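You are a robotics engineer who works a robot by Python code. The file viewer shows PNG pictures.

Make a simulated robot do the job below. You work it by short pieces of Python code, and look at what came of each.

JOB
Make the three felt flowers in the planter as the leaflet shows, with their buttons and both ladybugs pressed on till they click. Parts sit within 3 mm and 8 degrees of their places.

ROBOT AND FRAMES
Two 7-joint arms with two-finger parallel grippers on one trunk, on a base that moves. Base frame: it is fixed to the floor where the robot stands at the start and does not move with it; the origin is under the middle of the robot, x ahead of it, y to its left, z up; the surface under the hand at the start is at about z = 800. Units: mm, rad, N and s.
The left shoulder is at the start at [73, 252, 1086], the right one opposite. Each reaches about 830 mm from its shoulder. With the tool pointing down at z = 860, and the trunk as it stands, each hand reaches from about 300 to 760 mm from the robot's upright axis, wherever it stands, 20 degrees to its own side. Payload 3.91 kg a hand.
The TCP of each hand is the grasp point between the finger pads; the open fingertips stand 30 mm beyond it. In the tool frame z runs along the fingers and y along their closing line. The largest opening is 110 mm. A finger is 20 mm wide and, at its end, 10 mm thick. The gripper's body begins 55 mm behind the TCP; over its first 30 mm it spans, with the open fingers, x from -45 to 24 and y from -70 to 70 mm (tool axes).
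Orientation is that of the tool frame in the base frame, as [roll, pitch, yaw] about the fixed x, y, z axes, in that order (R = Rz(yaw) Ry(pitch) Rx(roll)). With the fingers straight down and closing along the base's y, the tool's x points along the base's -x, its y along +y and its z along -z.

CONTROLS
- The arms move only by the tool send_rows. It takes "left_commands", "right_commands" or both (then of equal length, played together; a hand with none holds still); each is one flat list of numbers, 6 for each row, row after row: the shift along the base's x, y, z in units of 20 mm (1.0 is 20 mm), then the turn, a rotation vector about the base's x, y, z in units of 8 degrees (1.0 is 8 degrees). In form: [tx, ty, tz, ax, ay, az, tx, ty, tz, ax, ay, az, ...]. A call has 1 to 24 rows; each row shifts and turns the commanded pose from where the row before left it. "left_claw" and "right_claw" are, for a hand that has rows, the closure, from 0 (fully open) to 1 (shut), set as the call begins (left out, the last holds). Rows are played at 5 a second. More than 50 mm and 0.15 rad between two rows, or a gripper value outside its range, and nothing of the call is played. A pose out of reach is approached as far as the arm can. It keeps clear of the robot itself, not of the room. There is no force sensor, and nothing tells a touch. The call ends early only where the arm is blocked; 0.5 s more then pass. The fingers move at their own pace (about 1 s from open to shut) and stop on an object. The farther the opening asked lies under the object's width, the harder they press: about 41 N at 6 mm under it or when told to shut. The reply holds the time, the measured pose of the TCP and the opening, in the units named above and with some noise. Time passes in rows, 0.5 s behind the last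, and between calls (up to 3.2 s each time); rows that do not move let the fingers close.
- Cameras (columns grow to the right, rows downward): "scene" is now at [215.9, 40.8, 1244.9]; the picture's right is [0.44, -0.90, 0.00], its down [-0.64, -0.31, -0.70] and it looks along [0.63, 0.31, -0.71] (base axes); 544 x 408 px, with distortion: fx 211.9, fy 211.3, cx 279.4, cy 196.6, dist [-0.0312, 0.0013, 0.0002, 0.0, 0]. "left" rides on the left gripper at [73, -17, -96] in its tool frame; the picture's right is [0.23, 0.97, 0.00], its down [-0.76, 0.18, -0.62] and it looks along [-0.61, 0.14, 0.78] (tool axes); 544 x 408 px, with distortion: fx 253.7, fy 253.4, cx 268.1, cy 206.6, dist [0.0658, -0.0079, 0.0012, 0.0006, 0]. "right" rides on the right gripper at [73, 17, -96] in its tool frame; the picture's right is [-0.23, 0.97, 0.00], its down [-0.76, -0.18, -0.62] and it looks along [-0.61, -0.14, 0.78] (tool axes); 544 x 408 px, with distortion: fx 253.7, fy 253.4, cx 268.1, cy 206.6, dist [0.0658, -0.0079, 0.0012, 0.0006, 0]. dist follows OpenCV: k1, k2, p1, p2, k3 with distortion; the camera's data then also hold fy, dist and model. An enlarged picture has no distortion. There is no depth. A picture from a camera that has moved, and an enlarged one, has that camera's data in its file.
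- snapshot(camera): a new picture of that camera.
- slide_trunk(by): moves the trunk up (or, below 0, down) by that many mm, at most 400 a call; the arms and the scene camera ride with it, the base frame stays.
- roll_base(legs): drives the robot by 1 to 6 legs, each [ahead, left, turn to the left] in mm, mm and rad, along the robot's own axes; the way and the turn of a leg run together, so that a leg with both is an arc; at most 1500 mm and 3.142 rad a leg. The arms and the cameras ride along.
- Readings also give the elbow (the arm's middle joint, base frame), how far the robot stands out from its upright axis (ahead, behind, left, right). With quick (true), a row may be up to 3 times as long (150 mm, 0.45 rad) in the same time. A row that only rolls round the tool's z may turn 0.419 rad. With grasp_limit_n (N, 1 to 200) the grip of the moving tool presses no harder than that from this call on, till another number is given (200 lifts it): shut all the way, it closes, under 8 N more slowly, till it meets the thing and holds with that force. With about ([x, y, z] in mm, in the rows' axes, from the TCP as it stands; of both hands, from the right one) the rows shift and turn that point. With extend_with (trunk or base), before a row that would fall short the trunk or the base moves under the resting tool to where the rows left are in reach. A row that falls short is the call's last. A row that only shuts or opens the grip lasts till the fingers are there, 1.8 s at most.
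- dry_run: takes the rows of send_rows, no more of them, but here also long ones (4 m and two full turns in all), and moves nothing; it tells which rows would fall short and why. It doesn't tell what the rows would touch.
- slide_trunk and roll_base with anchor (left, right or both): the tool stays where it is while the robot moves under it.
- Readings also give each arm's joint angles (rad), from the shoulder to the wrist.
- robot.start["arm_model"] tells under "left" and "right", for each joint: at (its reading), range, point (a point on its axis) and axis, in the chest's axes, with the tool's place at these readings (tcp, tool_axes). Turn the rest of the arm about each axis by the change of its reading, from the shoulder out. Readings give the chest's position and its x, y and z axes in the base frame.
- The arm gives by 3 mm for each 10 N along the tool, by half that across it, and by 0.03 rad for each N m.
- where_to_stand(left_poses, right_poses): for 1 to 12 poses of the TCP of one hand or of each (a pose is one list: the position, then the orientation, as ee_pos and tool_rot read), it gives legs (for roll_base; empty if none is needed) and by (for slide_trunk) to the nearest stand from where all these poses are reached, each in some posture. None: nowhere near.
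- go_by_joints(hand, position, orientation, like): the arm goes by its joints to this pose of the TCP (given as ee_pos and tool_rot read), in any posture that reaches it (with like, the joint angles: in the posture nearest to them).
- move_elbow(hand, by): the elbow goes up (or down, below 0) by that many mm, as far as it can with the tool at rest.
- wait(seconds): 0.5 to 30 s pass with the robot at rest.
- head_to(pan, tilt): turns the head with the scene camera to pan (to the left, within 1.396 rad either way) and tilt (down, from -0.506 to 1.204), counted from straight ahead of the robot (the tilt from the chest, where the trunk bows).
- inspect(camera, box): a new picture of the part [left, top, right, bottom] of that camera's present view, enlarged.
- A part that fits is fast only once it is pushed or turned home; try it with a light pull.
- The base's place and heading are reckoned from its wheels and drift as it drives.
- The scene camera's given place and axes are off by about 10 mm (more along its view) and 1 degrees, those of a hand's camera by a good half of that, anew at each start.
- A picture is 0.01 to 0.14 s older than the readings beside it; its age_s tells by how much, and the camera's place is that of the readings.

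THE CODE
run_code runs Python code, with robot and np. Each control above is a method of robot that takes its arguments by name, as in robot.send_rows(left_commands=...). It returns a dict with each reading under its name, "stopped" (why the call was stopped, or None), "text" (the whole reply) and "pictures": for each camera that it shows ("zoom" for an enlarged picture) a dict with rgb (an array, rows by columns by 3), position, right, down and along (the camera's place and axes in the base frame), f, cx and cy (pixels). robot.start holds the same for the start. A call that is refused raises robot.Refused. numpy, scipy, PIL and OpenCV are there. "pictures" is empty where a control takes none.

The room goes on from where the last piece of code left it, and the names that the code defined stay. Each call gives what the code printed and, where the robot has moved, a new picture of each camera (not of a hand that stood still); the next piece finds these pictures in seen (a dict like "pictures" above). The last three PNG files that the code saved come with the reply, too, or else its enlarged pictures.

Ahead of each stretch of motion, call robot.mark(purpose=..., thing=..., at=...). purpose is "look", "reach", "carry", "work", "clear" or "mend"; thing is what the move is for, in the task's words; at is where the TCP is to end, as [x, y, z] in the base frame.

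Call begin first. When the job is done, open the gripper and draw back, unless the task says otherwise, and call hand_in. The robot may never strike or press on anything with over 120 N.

Request:
begin()

```text
The code runs in /workdir/runs/start0.
t: 0.0
left_ee_pos: [394.0, 469.9, 1077.4]
left_tool_rot: [3.14, 0.0, 3.141]
left_grip_width: 109.9
left_joint angles: [0.431, 1.868, 0.442, 1.871, 1.958, -1.784, 0.424]
left_elbow: [111.7, 564.6, 1192.5]
right_ee_pos: [466.1, 41.1, 1114.3]
right_tool_rot: [-3.141, 0.002, 3.14]
right_grip_width: 109.9
right_joint angles: [2.328, 0.009, -1.164, 1.354, -1.426, 2.011, -1.719]
right_elbow: [395.0, -228.5, 1172.3]
trunk travel left (down, up): [-350.0, 164.0]
robot x, y, heading: [-3.8, 1.4, -0.0]
stands out: [513.0, 306.0, 640.0, 317.0]
chest position: [55.5, 0.2, 1096.5]
chest axes: [[0.8595, 0.0, -0.5112], [0.0, 1.0, 0.0], [0.5112, 0.0, 0.8595]]
head pan, tilt: [0.452, 0.792]
at 0 s; pictures: scene, right, left
```

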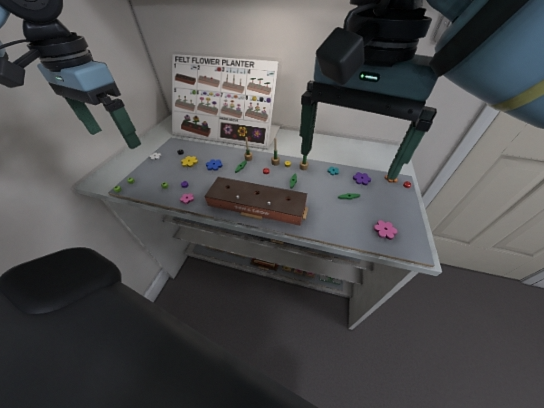

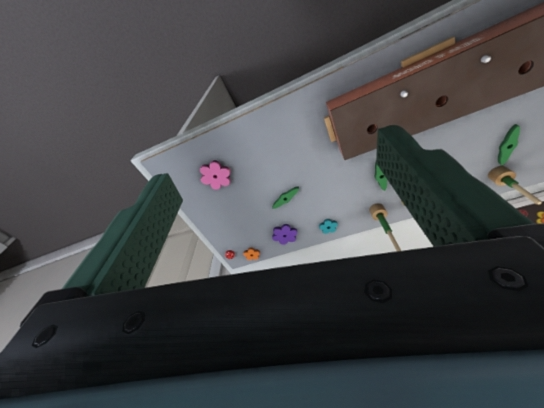

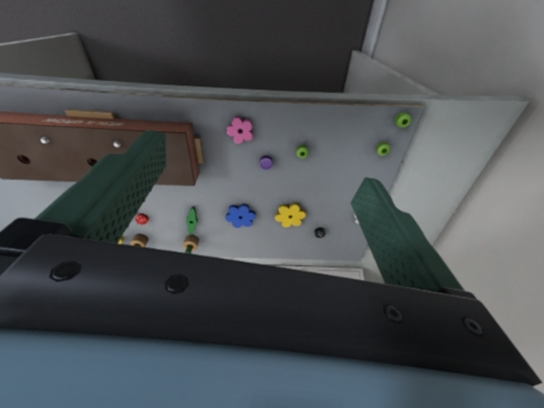

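```python
from PIL import Image
import json
print(robot.start.keys())
print({k:v for k,v in robot.start.items() if k not in('pictures','text')})
for c,p in robot.start['pictures'].items(): print(c,{k:v for k,v in p.items() if k!='rgb'})
def save(p,n,s=1):
    im=Image.fromarray(p['rgb'] if isinstance(p,dict) else p)
    if s!=1: im=im.resize((int(im.width*s),int(im.height*s)),Image.LANCZOS)
    im.save(n)
r=robot.inspect(camera='scene',box=[165,50,285,150]); z0=r['pictures']['zoom']; print(r['text']); print(z0['rgb'].shape); save(z0,'a.png',2)
```

```text
dict_keys(['stopped', 'text', 't', 'left_ee_pos', 'left_tool_rot', 'left_grip_width', 'left_joint angles', 'left_elbow', 'right_ee_pos', 'right_tool_rot', 'right_grip_width', 'right_joint angles', 'right_elbow', 'trunk travel left (down, up)', 'robot x, y, heading', 'stands out', 'chest position', 'chest axes', 'head pan, tilt', 'pictures', 'arm_model'])
{'stopped': None, 't': 0.0, 'left_ee_pos': [394.0, 469.9, 1077.4], 'left_tool_rot': [3.14, 0.0, 3.141], 'left_grip_width': 109.9, 'left_joint angles': [0.431, 1.868, 0.442, 1.871, 1.958, -1.784, 0.424], 'left_elbow': [111.7, 564.6, 1192.5], 'right_ee_pos': [466.1, 41.1, 1114.3], 'right_tool_rot': [-3.141, 0.002, 3.14], 'right_grip_width': 109.9, 'right_joint angles': [2.328, 0.009, -1.164, 1.354, -1.426, 2.011, -1.719], 'right_elbow': [395.0, -228.5, 1172.3], 'trunk travel left (down, up)': [-350.0, 164.0], 'robot x, y, heading': [-3.8, 1.4, -0.0], 'stands out': [513.0, 306.0, 640.0, 317.0], 'chest position': [55.5, 0.2, 1096.5], 'chest axes': [[0.8595, 0.0, -0.5112], [0.0, 1.0, 0.0], [0.5112, 0.0, 0.8595]], 'head pan, tilt': [0.452, 0.792], 'arm_model': {'left': {'at': [0.43075, 1.86733, 0.44192, 1.87082, 1.95861, -1.78373, 0.42464], 'range': [[-1.15192, 2.96706], [-0.40143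, 2.56563], [-2.56563, 2.56563], [0.03491, 2.51327], [-2.86234, 2.86234], [-2.00713, 2.00713], [-3.00197, 3.00197]], 'point': [[20.0, 182.0, 0.0], [20.0, 252.0, 0.0], [7.8, 347.5, 26.5], [-1.1, 566.5, 110.8], [65.8, 553.3, 187.7], [203.2, 469.3, 320.8], [231.3, 469.3, 273.6]], 'axis': [[0.0, -1.0, 0.0], [0.9086, 0.0, 0.4176], [0.122, -0.9564, -0.2655], [0.7496, 0.2641, -0.6069], [-0.6576, 0.4021, -0.6371], [-0.3536, -0.9115, -0.2103], [-0.5114, 0.0001, 0.8594]], 'slides': [False, False, False, False, False, False, False], 'tcp': [300.3, 469.3, 157.5], 'tool_axes': [[-0.8594, -0.0006, -0.5114], [-0.0005, 1.0, -0.0004], [0.5114, -0.0001, -0.8594]]}, 'right': {'at': [2.32809, 0.00908, -1.16466, 1.35455, -1.42681, 2.00992, -1.71845], 'range': [[-1.15192, 2.96706], [-0.40143, 2.56563], [-2.56563, 2.56563], [0.03491, 2.51327], [-2.86234, 2.86234], [-2.00713, 2.00713], [-3.00197, 3.00197]], 'point': [[20.0, -182.0, 0.0], [20.0, -252.0, 0.0], [92.6, -252.9, 68.6], [253.9, -227.5, 237.4], [266.7, -145.6, 298.2], [245.2, 41.4, 388.8], [273.3, 41.4, 341.5]], 'axis': [[0.0, -1.0, 0.0], [0.6869, 0.0, -0.7267], [0.7267, -0.0091, 0.6869], [-0.6336, -0.3951, 0.6651], [-0.1033, 0.8953, 0.4334], [-0.8497, 0.1471, -0.5063], [0.5119, 0.0, -0.859]], 'slides': [False, False, False, False, False, False, False], 'tcp': [342.4, 41.4, 225.6], 'tool_axes': [[-0.859, -0.0001, -0.5119], [-0.0001, 1.0, -0.0001], [0.5119, 0.0, -0.859]]}}}
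scene {'position': array([ 215.9,   40.8, 1244.9]), 'right': array([ 0.4367, -0.8996,  0.    ]), 'down': array([-0.6408, -0.3111, -0.7019]), 'along': array([ 0.6314,  0.3065, -0.7123]), 'f': 211.9, 'cx': 279.4, 'cy': 196.6, 'fy': 211.3, 'dist': array([-0.0312,  0.0013,  0.0002,  0.    ,  0.    ]), 'model': 'radial', 'age_s': 0.027}
right {'position': array([ 392.4,   58.1, 1210.4]), 'right': array([ 2.278e-01,  9.737e-01, -5.000e-04]), 'down': array([ 0.7614, -0.1778,  0.6235]), 'along': array([ 0.607 , -0.1425, -0.7818]), 'f': 253.7, 'cx': 268.1, 'cy': 206.6, 'fy': 253.4, 'dist': array([ 0.0658, -0.0079,  0.0012,  0.0006,  0.    ]), 'model': 'radial', 'age_s': 0.035}
left {'position': array([ 320.5,  453. , 1173.1]), 'right': array([-2.277e-01,  9.737e-01,  4.000e-04]), 'down': array([0.7617, 0.1779, 0.623 ]), 'along': array([ 0.6065,  0.1422, -0.7822]), 'f': 253.7, 'cx': 268.1, 'cy': 206.6, 'fy': 253.4, 'dist': array([ 0.0658, -0.0079,  0.0012,  0.0006,  0.    ]), 'model': 'radial', 'age_s': 0.016}
3.94 times; it has an f, cx and cy of its own
(410, 544, 3)
at 0 s; pictures: a.png
```

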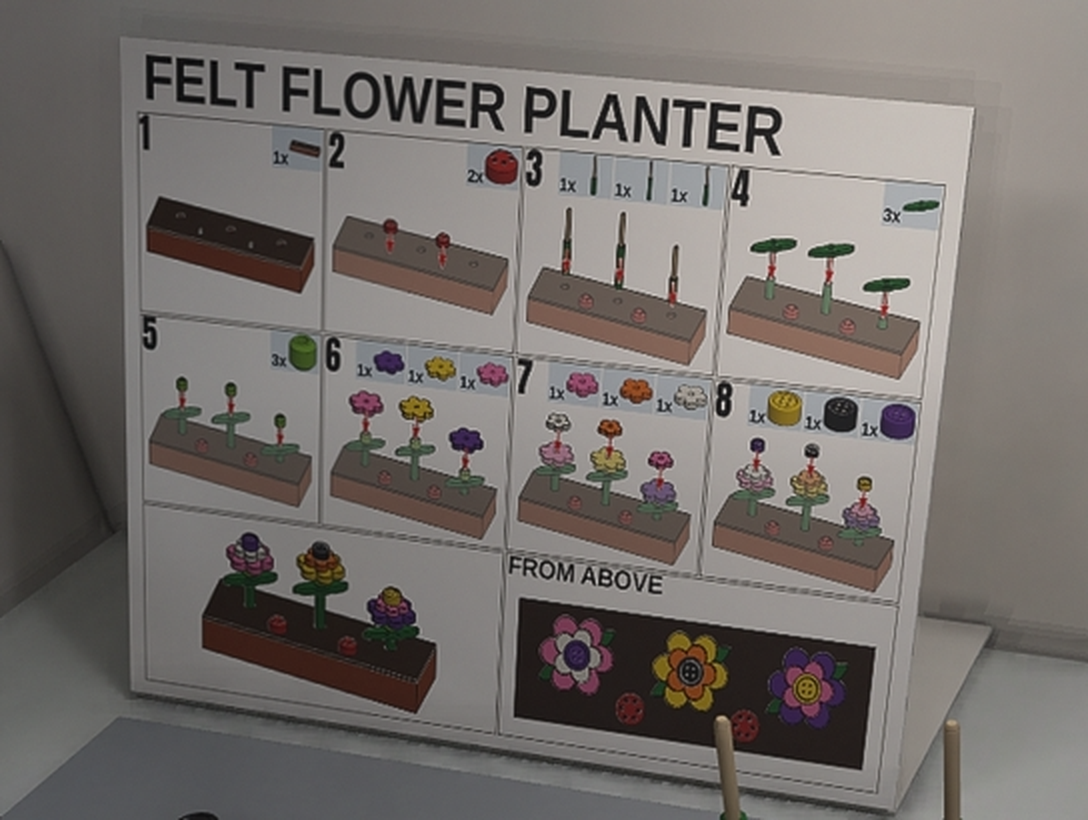

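```python
def zoom(cam,box,n=None,s=2):
    r=robot.inspect(camera=cam,box=[int(b) for b in box]); z=r['pictures']['zoom']
    if n: save(z,n,s)
    return z
z1=zoom('scene',[172,62,232,107],'a.png');z2=zoom('scene',[218,64,278,109],'b.png');z3=zoom('scene',[216,105,276,150],'c.png')
```

```text
at 0 s; pictures: a.png, b.png, c.png
```

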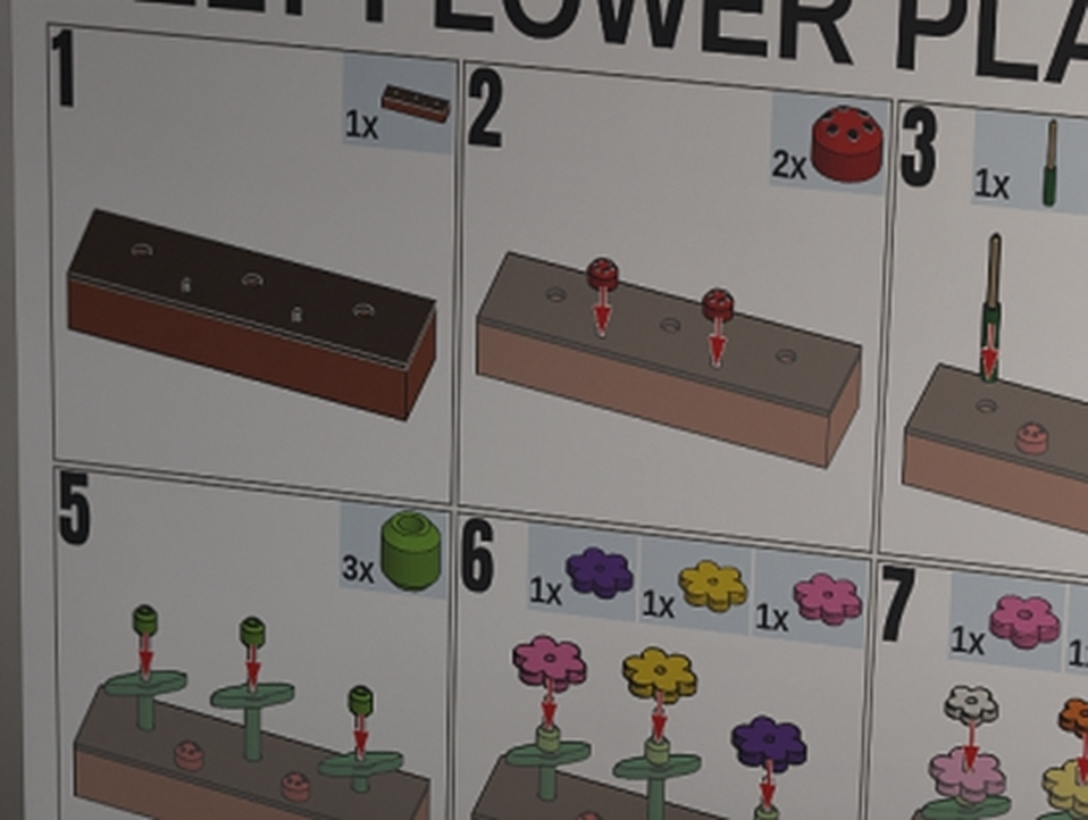

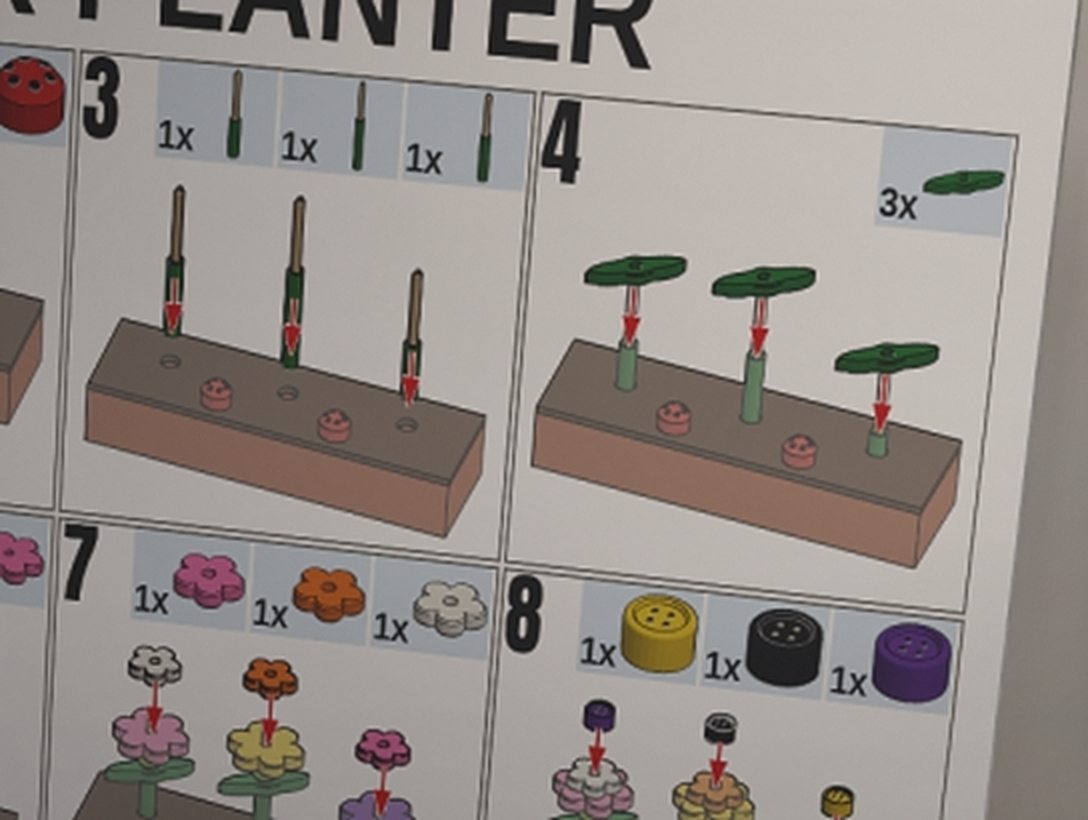

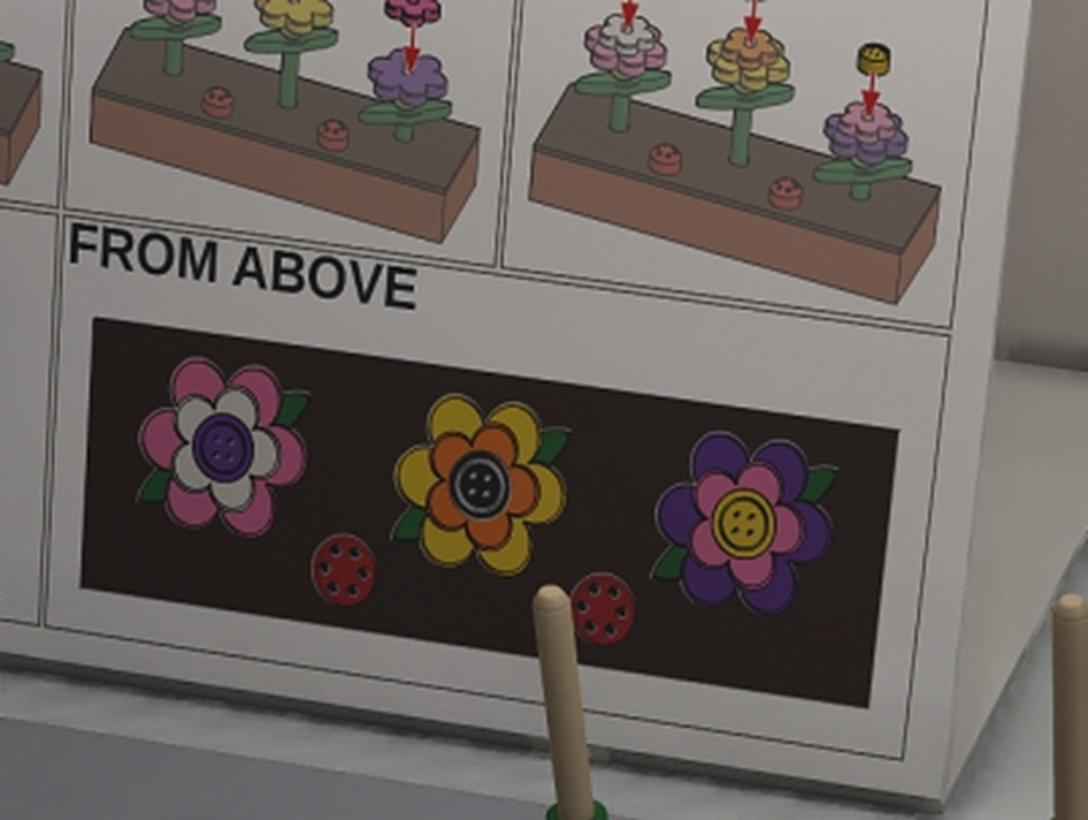

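```python
z4=zoom('scene',[100,130,220,220],'a.png');z5=zoom('scene',[200,130,330,227],'b.png');z6=zoom('scene',[300,140,440,245],'c.png')
```

```text
at 0 s; pictures: a.png, b.png, c.png
```

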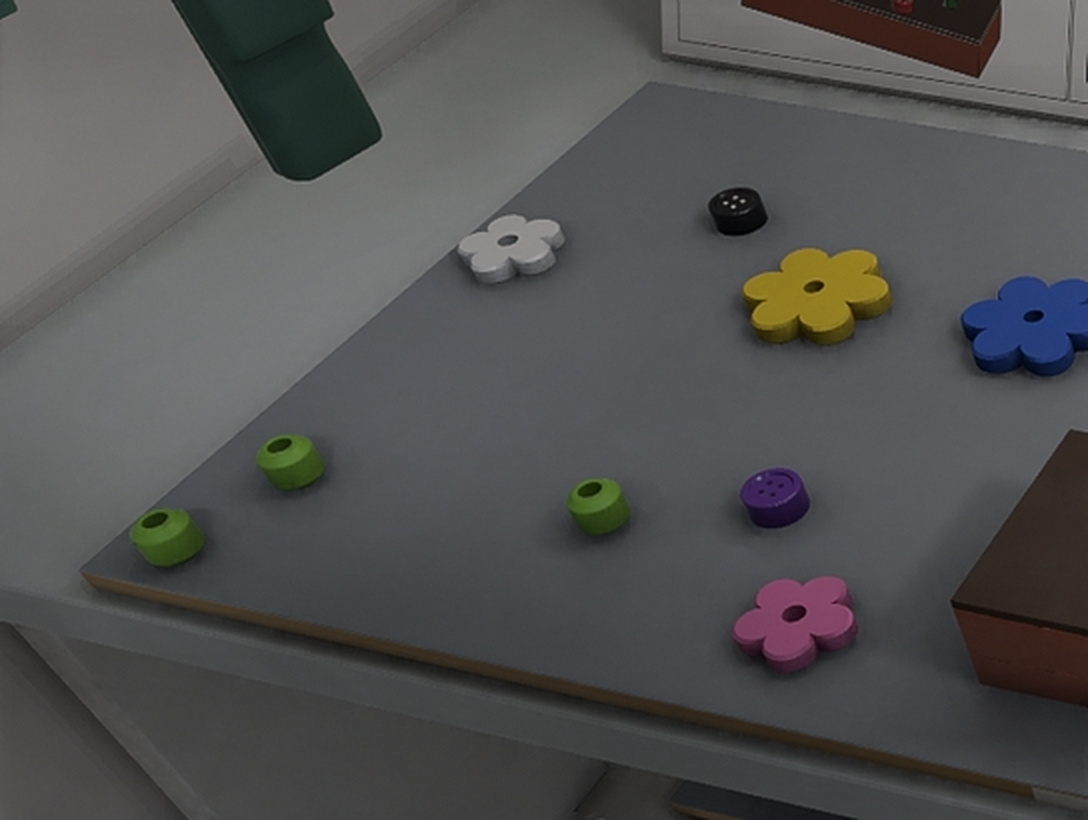

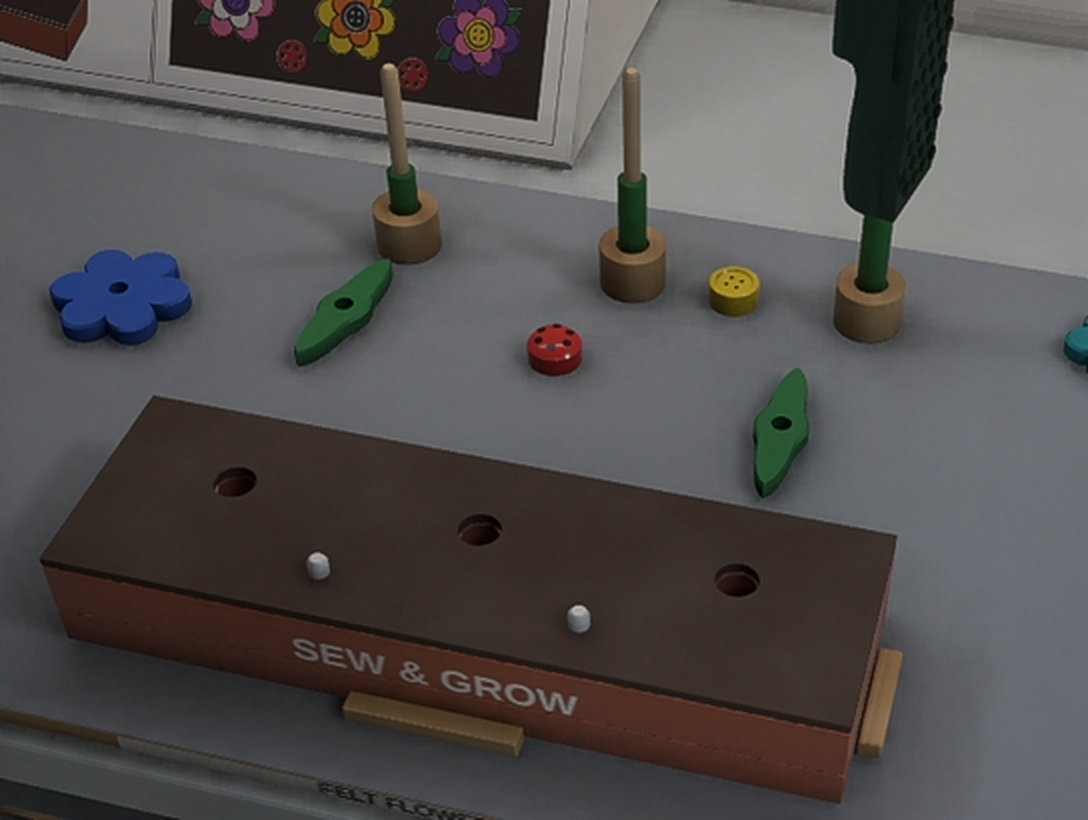

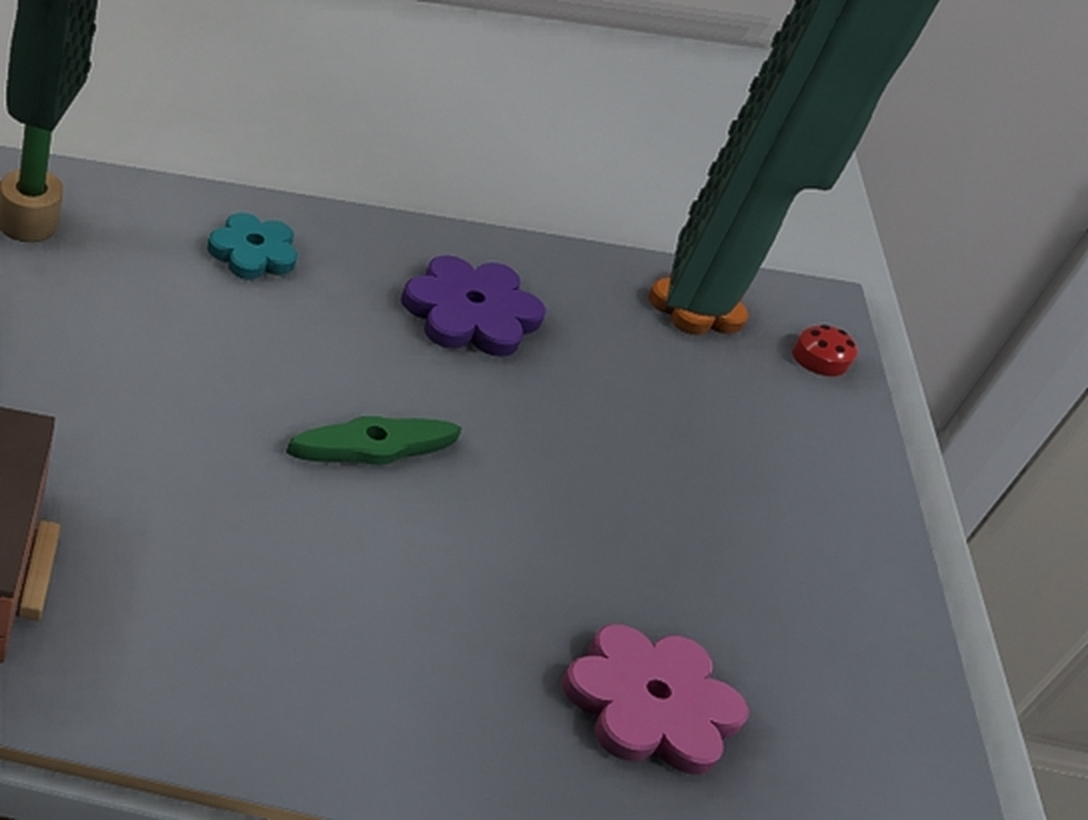

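```python
z7=zoom('left',[210,95,430,260],'a.png');z8=zoom('left',[0,90,220,255],'b.png');z9=zoom('right',[180,130,370,272],'c.png')
print({k:v for k,v in z7.items() if k!='rgb'})
```

```text
{'position': array([ 320.5,  453. , 1173.1]), 'right': array([-2.277e-01,  9.737e-01,  4.000e-04]), 'down': array([0.7617, 0.1779, 0.623 ]), 'along': array([ 0.6065,  0.1422, -0.7822]), 'f': 636.1, 'cx': 146.6, 'cy': 276.4, 'age_s': 0.016}
at 0 s; pictures: a.png, b.png, c.png
```

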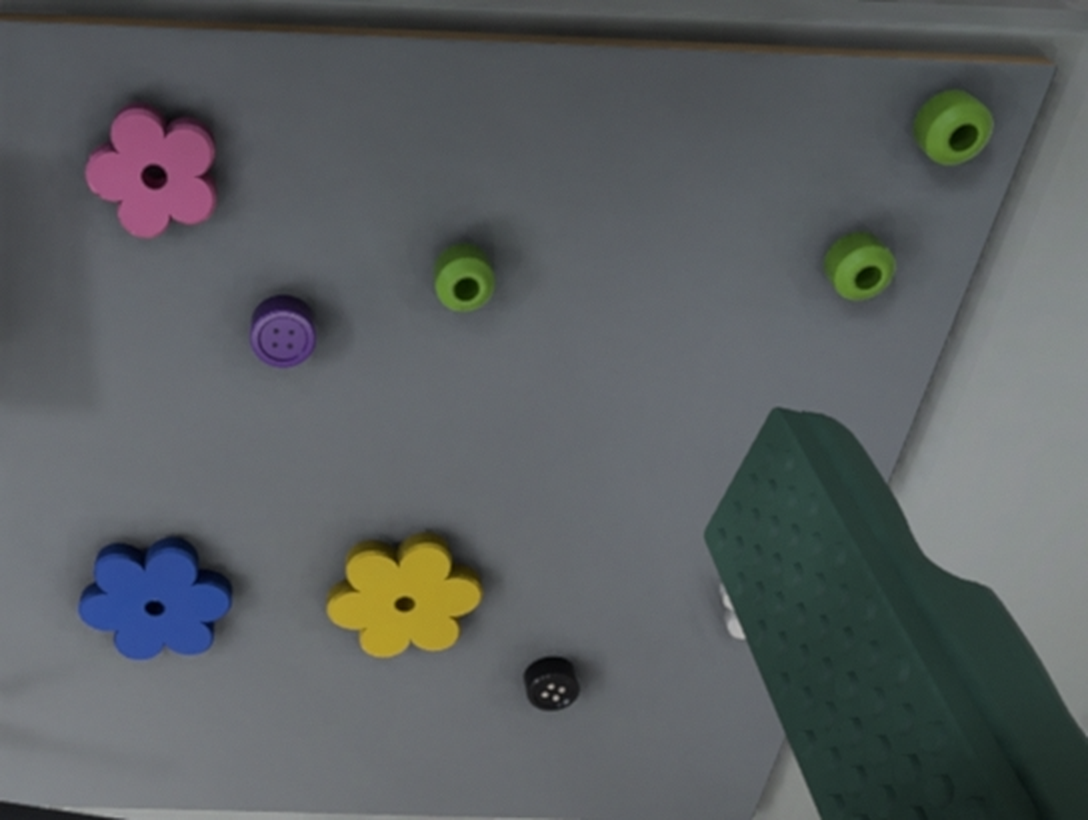

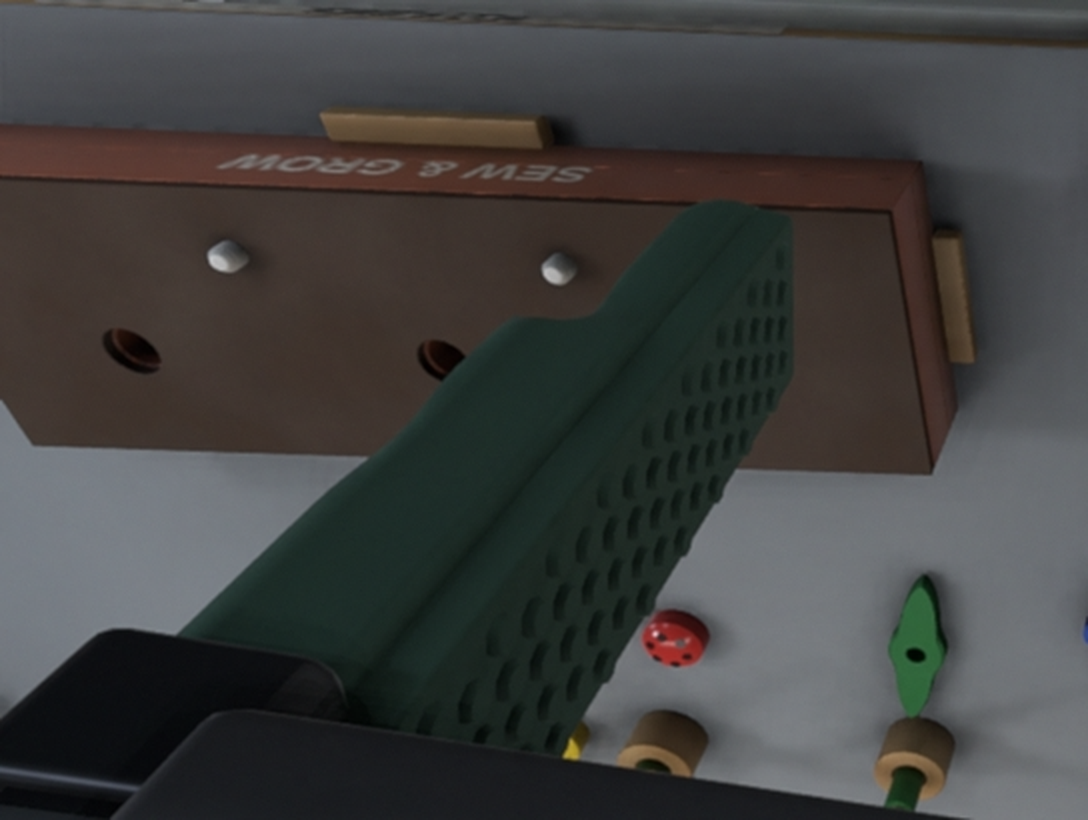

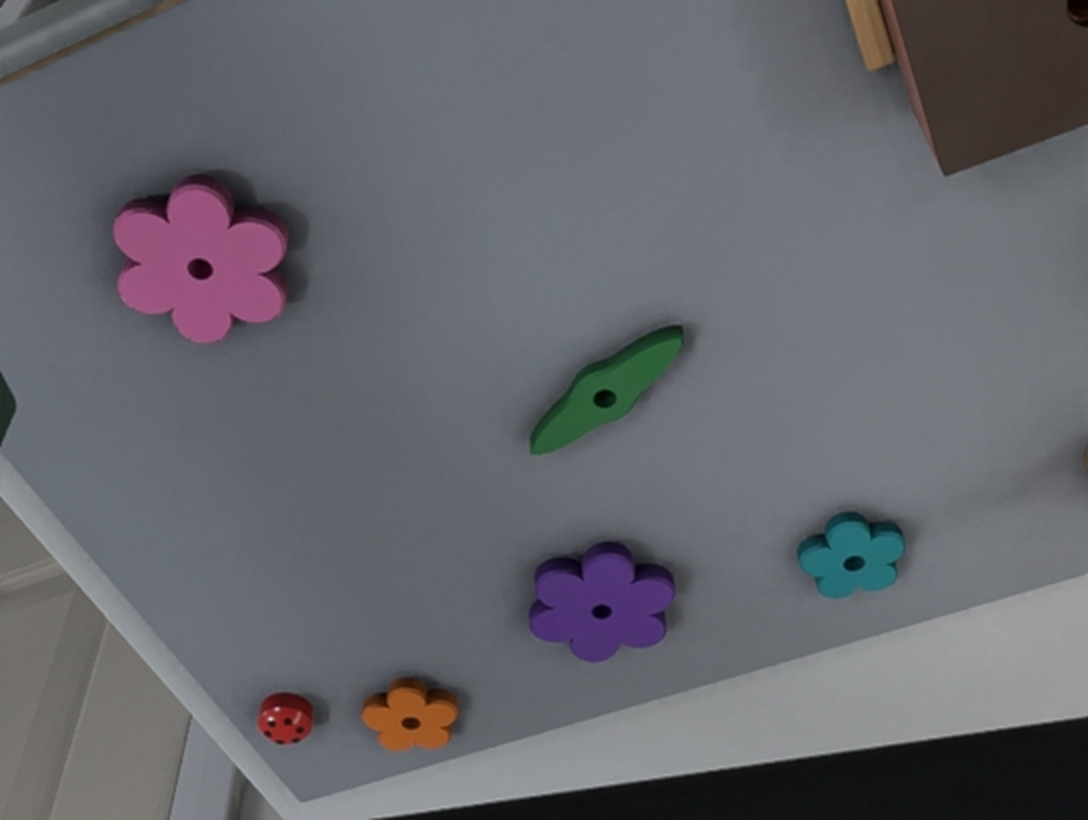

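```python
z10=zoom('right',[320,20,544,188],'a.png');z11=zoom('right',[360,120,544,258],'b.png');z12=zoom('scene',[170,100,226,142],'c.png')
```

```text
at 0 s; pictures: a.png, b.png, c.png
```

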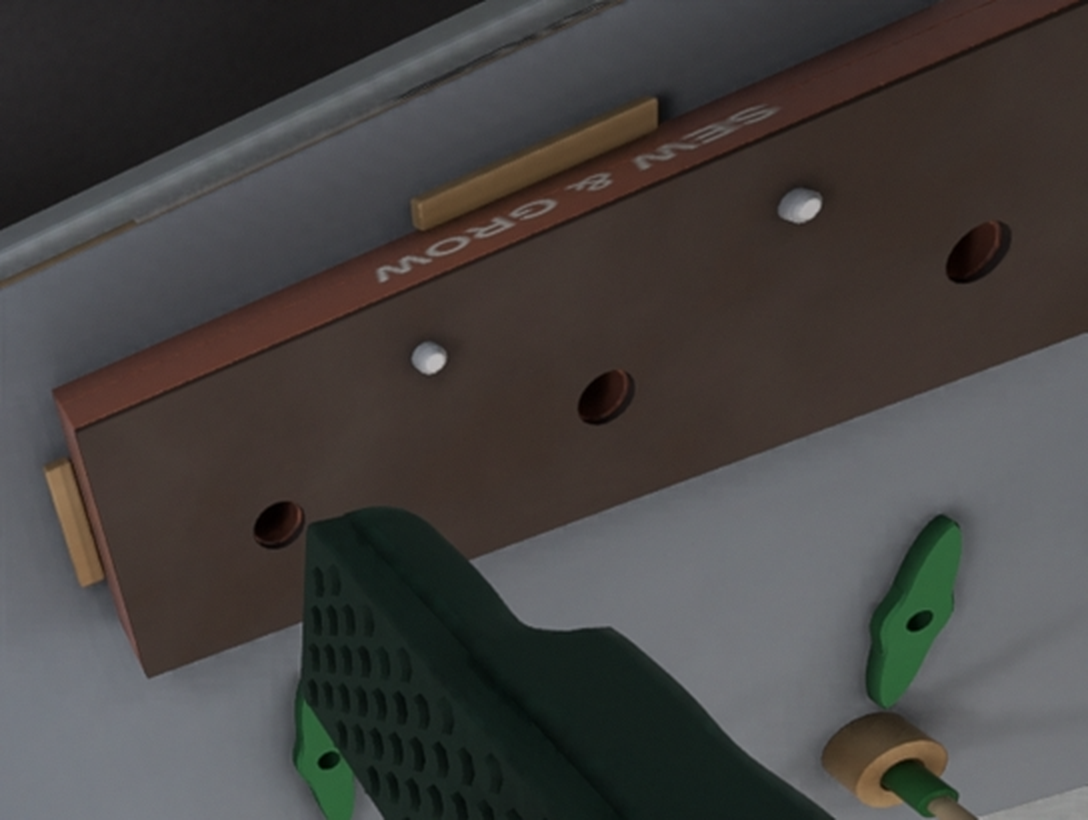

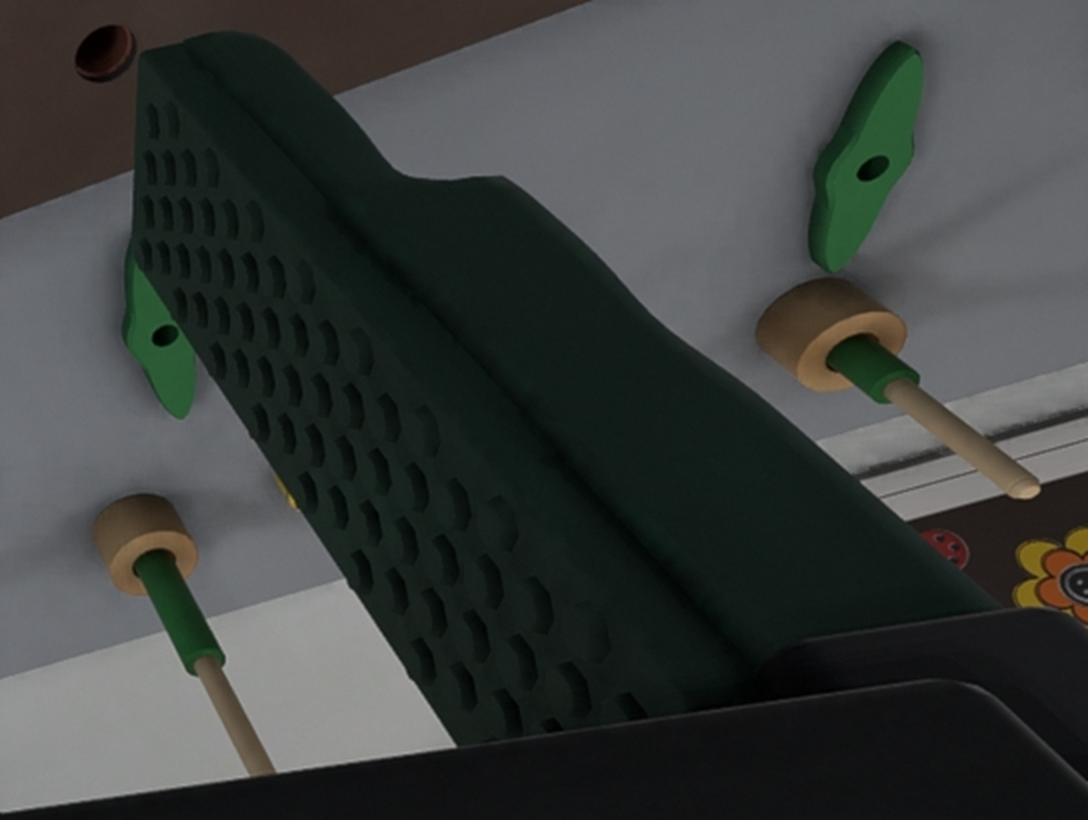

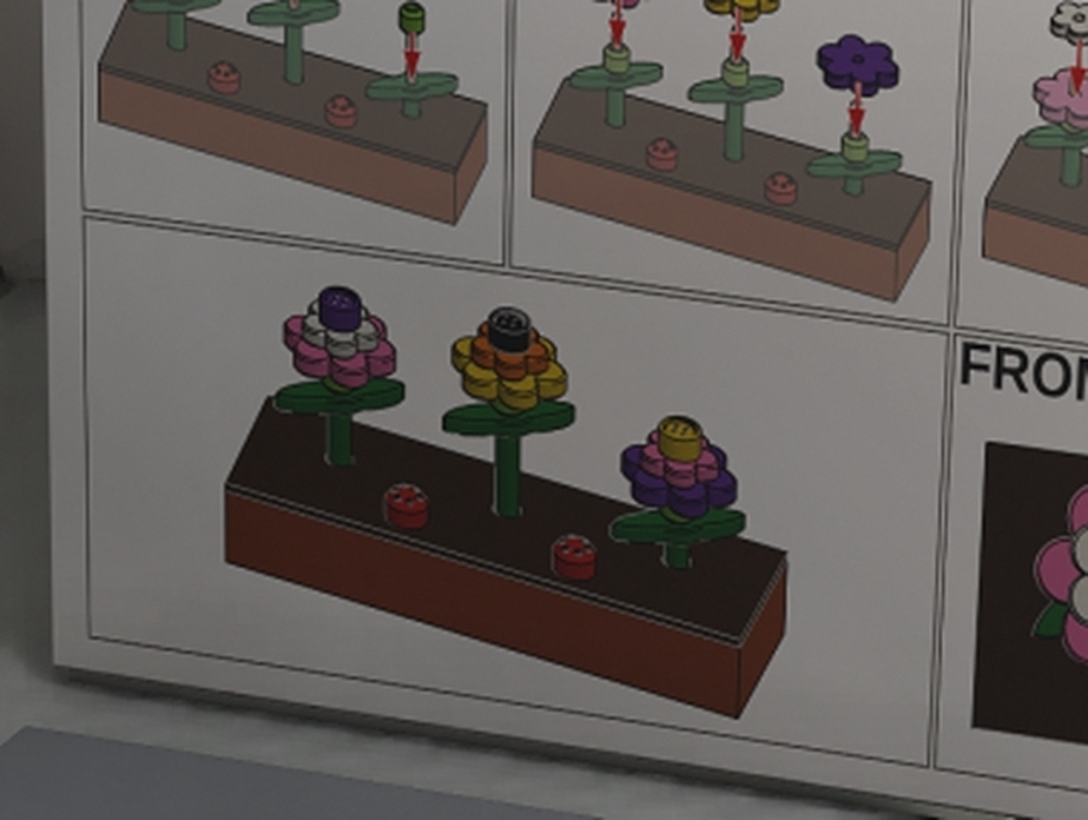

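```python
from scipy.spatial.transform import Rotation as Rot
from scipy.optimize import least_squares
import cv2
np.set_printoptions(precision=2,suppress=True,linewidth=160)
def camR(p):
    M=np.array([p['right'],p['down'],p['along']],float).T
    U,_,V=np.linalg.svd(M); return U@V
OBS=[]
def add(z,cam,d,s=2,sig=1.0):
    for k,(U,V) in d.items():
        u=(U+.5)/s-.5; v=(V+.5)/s-.5
        OBS.append(dict(cam=cam,name=k,xy=np.array([(u-z['cx'])/z['f'],(v-z['cy'])/z['f']]),pos=np.array(z['position'],float),R=camR(z),sig=sig/z['f']))
add(z4,'scene',dict(white=(508,240),yellow=(814,286),blue=(1033,316),bblack=(735,201),bpurple=(772,486),pinks=(794,613),beadA=(590,488),beadB=(279,444),beadC=(155,519),matNL=(81,573),matFL=(651,82),cNL=(952,602),cFL=(1071,431)))
add(z5,'scene',dict(blue=(119,288),leaf1=(344,304),leaf2=(781,423),lady1=(554,338),byellow=(734,279),H0=(234,482),H1=(479,529),H2=(737,579),P0=(318,558),P1=(579,611),cFL=(155,397),cNL=(41,560),cFR=(896,536),cNR=(852,730),S0=(388,68),S1=(631,72)))
add(z6,'scene',dict(teal=(256,239),purple=(476,296),leaf3=(376,433),pinkl=(659,689),lady2=(826,337),matFR=(862,284)))
add(z7,'left',dict(pinks=(154,176),bpurple=(283,339),beadA=(466,289),beadB=(868,277),beadC=(963,137),blue=(154,608),yellow=(404,604),bblack=(553,692),matNL=(1055,66)))
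add(z8,'left',dict(P1=(222,259),P0=(555,272),H2=(132,351),cNL=(892,212),cFL=(932,473),cFR=(34,444),leaf1=(915,654),lady1=(673,646)))
add(z9,'right',dict(pinkl=(200,268),leaf3=(604,398),purple=(601,611),teal=(854,563),orange=(411,723),lady2=(285,725),cFR=(946,175),matFR=(303,801)))
add(z10,'right',dict(P1=(434,360),P0=(808,206),H2=(279,524),H1=(606,396),H0=(978,251),cNR=(76,430),cFR=(148,677),leaf1=(919,621),leaf2=(329,761)))
add(z11,'right',dict(S0=(1027,488),leaf1=(873,168),leaf2=(165,335)))
CAMS=['scene','left','right']
CAL={c:np.zeros(6) for c in CAMS}
def corr(o,cal):
    return o['pos']+o['R']@cal[:3], o['R']@Rot.from_rotvec(cal[3:]).as_matrix()
def tri(os):
    A=np.zeros((3,3));b=np.zeros(3)
    for o in os:
        c,R=corr(o,CAL[o['cam']]); d=R@np.r_[o['xy'],1]; d/=np.linalg.norm(d); M=np.eye(3)-np.outer(d,d); A+=M;b+=M@c
    return np.linalg.solve(A,b)
names=[n for n in dict.fromkeys(o['name'] for o in OBS) if len({o['cam'] for o in OBS if o['name']==n})>1]
P={n:tri([o for o in OBS if o['name']==n]) for n in names}
groups=[['yellow','blue','purple','pinkl'],['leaf1','leaf2','leaf3'],['pinks','teal'],['beadA','beadB','beadC'],['H0','H1','H2','cNL','cFL','cNR','cFR'],['P0','P1'],['matNL','matFR'],['lady1','lady2'],['bblack','bpurple']]
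def res(x):
    cal={c:x[6*i:6*i+6] for i,c in enumerate(CAMS)}; Q=dict(zip(names,x[18:].reshape(-1,3))); r=[]
    for o in OBS:
        if o['name'] in Q:
            c,R=corr(o,cal[o['cam']]); q=R.T@(Q[o['name']]-c); r+=list((q[:2]/q[2]-o['xy'])/o['sig'])
    for c in CAMS:
        k=1 if c=='scene' else .55
        r+=list(cal[c][:3]/(6*k))+list(cal[c][3:]/(0.01*k))
    for g in groups:
        z=np.array([Q[n][2] for n in g]); r+=list((z-z.mean())/0.2)
    return np.array(r)
s=least_squares(res,np.r_[np.zeros(18),np.array([P[n] for n in names]).ravel()],x_scale='jac')
for i,c in enumerate(CAMS): CAL[c]=s.x[6*i:6*i+6]; print(c,CAL[c][:3],np.degrees(CAL[c][3:]))
P=dict(zip(names,s.x[18:].reshape(-1,3)))
for n in P: print(n,P[n])
print(np.sqrt(np.mean(s.fun**2)),np.abs(s.fun).max())
```

```text
scene [  4.26  -4.34 -20.1 ] [-0.96  0.6   0.  ]
left [-2.17  0.71  0.75] [-0.03  0.29  0.04]
right [ 4.6  -3.26  3.92] [-0.14  0.07  0.07]
yellow [606.86 561.57 823.04]
blue [629.05 473.34 823.04]
bblack [636.38 629.75 823.9 ]
bpurple [510.84 494.06 823.9 ]
pinks [468.99 446.71 821.84]
beadA [478.72 542.19 830.33]
beadB [448.07 656.31 830.33]
beadC [404.13 660.54 830.33]
matNL [384.52 686.25 811.32]
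cNL [475.75 378.9  851.82]
cFL [556.33 394.09 851.89]
leaf1 [661.06 387.22 822.07]
leaf2 [672.25 201.51 822.06]
lady1 [676.66 300.63 823.39]
H0 [532.38 343.82 851.89]
H1 [548.82 258.75 851.89]
H2 [565.32 173.43 851.94]
P0 [509.5  294.8  858.55]
P1 [525.91 210.01 858.49]
cFR [606.34 134.84 851.88]
cNR [524.91 118.78 851.87]
S0 [714.54 389.87 898.18]
teal [775.24 101.87 821.84]
purple [777.22   9.17 823.04]
leaf3 [681.46  28.72 822.06]
pinkl [603.65 -81.95 823.03]
lady2 [ 811.72 -123.72  823.43]
matFR [ 873.14 -139.36  811.32]
0.46365053202928197 3.350758610405889
at 0 s; pictures: none, as the robot has not moved
```

```python
def ray(z,cam,U,V,s=2):
    u=(U+.5)/s-.5; v=(V+.5)/s-.5
    if 'dist' in z and z['dist'] is not None:
        K=np.array([[z['f'],0,z['cx']],[0,z.get('fy',z['f']),z['cy']],[0,0,1]])
        xy=cv2.undistortPoints(np.array([[[u,v]]],float),K,np.array(z['dist'],float)).ravel()
    else: xy=np.array([(u-z['cx'])/z['f'],(v-z['cy'])/z['f']])
    c,R=corr(dict(pos=np.array(z['position'],float),R=camR(z)),CAL[cam]); d=R@np.r_[xy,1]; return c,d/np.linalg.norm(d)
def onz(z,cam,U,V,h,s=2):
    c,d=ray(z,cam,U,V,s); return c+d*(h-c[2])/d[2]
th=np.arctan2(P['H2'][0]-P['H0'][0],P['H0'][1]-P['H2'][1]); print(np.degrees(th))
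def T(p): 
    d=np.array(p)-np.r_[P['H1'][:2],0]; return Rot.from_euler('z',-th).apply(d)
sp=robot.start['pictures']
save(sp['scene'],'a.png',2); save(sp['left'],'b.png',2); save(sp['right'],'c.png',2)
for n in P: print(n,T(P[n]))
print('white',T(onz(z4,'scene',508,240,821.8)),'orange',T(onz(z9,'right',411,723,821.8)),'byellow',T(onz(z5,'scene',734,279,823.9)))
print('robot',T([0,0,0]))
```

```text
10.940850244119382
yellow [114.46 286.3  823.04]
blue [119.5  195.46 823.04]
bblack [156.38 347.63 823.9 ]
bpurple [  7.37 238.23 823.9 ]
pinks [-42.7  199.69 821.84]
beadA [-15.03 291.59 830.33]
beadB [-23.46 409.45 830.33]
beadC [-65.8  421.94 830.33]
matNL [-80.18 450.91 811.32]
cNL [-48.94 131.83 851.82]
cFL [ 33.06 131.46 851.89]
leaf1 [134.58 104.82 822.07]
leaf2 [110.32 -79.63 822.06]
lady1 [133.46  16.85 823.39]
H0 [  0.01  86.64 851.89]
H1 [  0.     0.   851.89]
H2 [  0.01 -86.91 851.94]
P0 [-31.76  42.85 858.55]
P1 [-31.75 -43.51 858.49]
cFR [  32.95 -132.58  851.88]
cNR [ -50.04 -132.89  851.87]
S0 [187.59  97.28 898.18]
teal [ 192.53 -197.    821.84]
purple [ 176.88 -288.4   823.04]
leaf3 [  86.56 -251.03  822.06]
pinkl [ -10.83 -344.92  823.03]
lady2 [ 185.53 -425.42  823.43]
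matFR [ 242.86 -452.43  811.32]
white [111.19 422.21 821.8 ] orange [ 205.43 -380.82  821.8 ] byellow [188.49 -43.14 823.9 ]
robot [-587.95 -149.89    0.  ]
at 0 s; pictures: a.png, b.png, c.png
```

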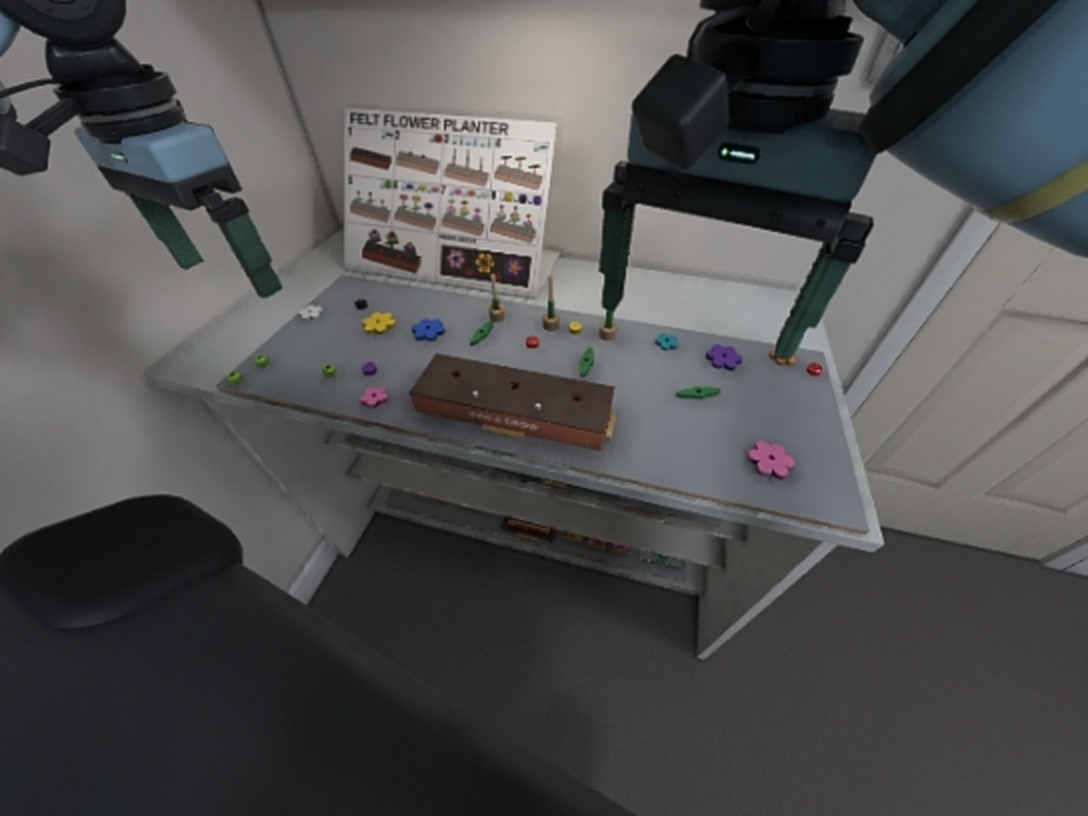

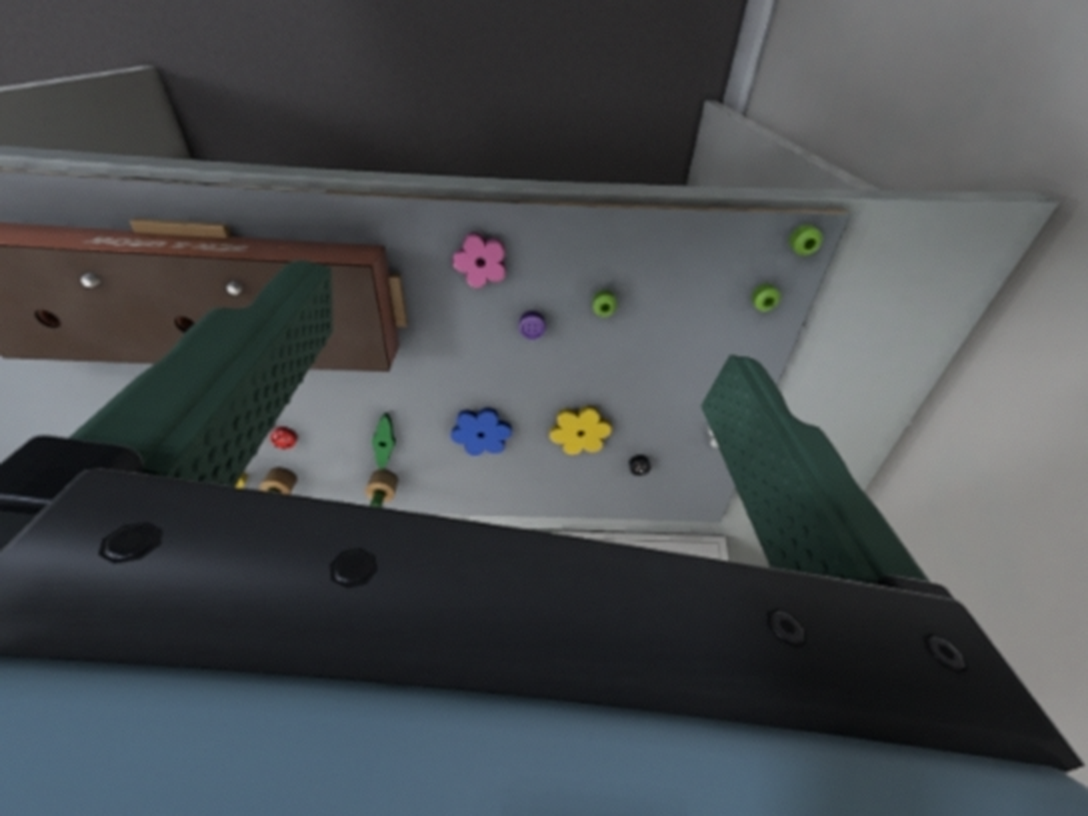

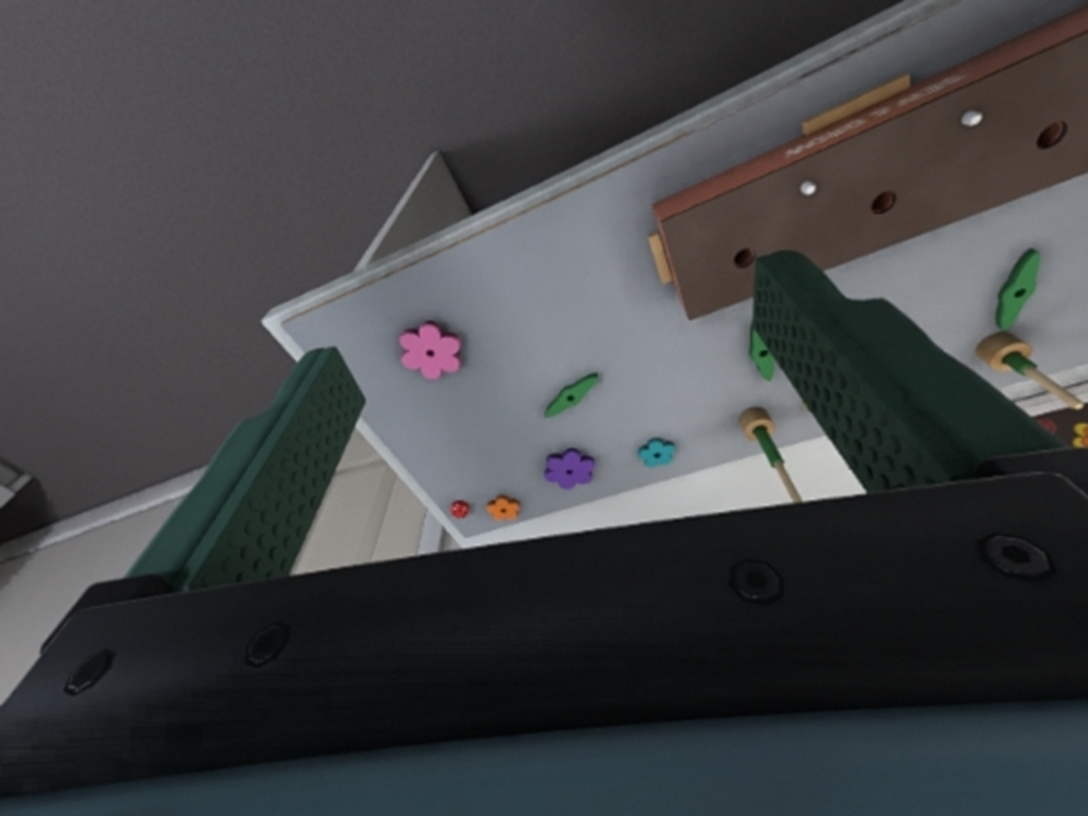

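```python
for nm,cam,U,V,h in [('wallL1','left',748,0,0),('wallL2','left',723,98,0),('wallS','scene',290,592,0),('wallS2','scene',324,540,0),('tabNL','left',1060,203,806),('tabNL','scene',146,377,806),('tabNR','scene',883,543,806),('tabNR','right',263,320,806),('tabFL','scene',338,235,806),('legR','scene',702,660,0),('legR','right',437,151,0),('legR','left',150,66,0),('legL','left',705,101,0),('leafletL','scene',345,274,806),('leafletR','scene',538,297,806),('door','scene',880,535,0)]:
    print(nm,cam,T(onz(sp[cam],cam,U,V,h)))
# leaflet top view
src=np.float32([[94,317],[899,430],[868,708],[80,586]]); W,H=1325,410
dst=np.float32([[0,0],[W,0],[W,H],[0,H]])+20
Hm=cv2.getPerspectiveTransform(src,dst)
im=np.array(Image.fromarray(z3['rgb']).resize((1088,820),Image.LANCZOS))
top=cv2.warpPerspective(im,Hm,(W+40,H+40),flags=cv2.INTER_CUBIC)
save(np.clip(top*1.6,0,255).astype(np.uint8),'a.png')
```

```text
wallL1 left [-190.82  606.04    0.  ]
wallL2 left [-49.63 604.46   0.  ]
wallS scene [-172.93  683.62    0.  ]
wallS2 scene [-10.14 684.05   0.  ]
tabNL left [-87.1  586.29 806.  ]
tabNL scene [-88.8  587.63 806.  ]
tabNR scene [ -88.84 -467.13  806.  ]
tabNR right [ -89.37 -466.61  806.  ]
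tabFL scene [409.11 578.62 806.  ]
legR scene [ -44.37 -464.8     0.  ]
legR right [ -48.22 -457.2     0.  ]
legR left [ -45.68 -469.98    0.  ]
legL left [-44.07 571.11   0.  ]
leafletL scene [259.98 458.35 806.  ]
leafletR scene [280.48  51.24 806.  ]
door scene [  448.45 -1010.83     0.  ]
at 0 s; pictures: a.png
```

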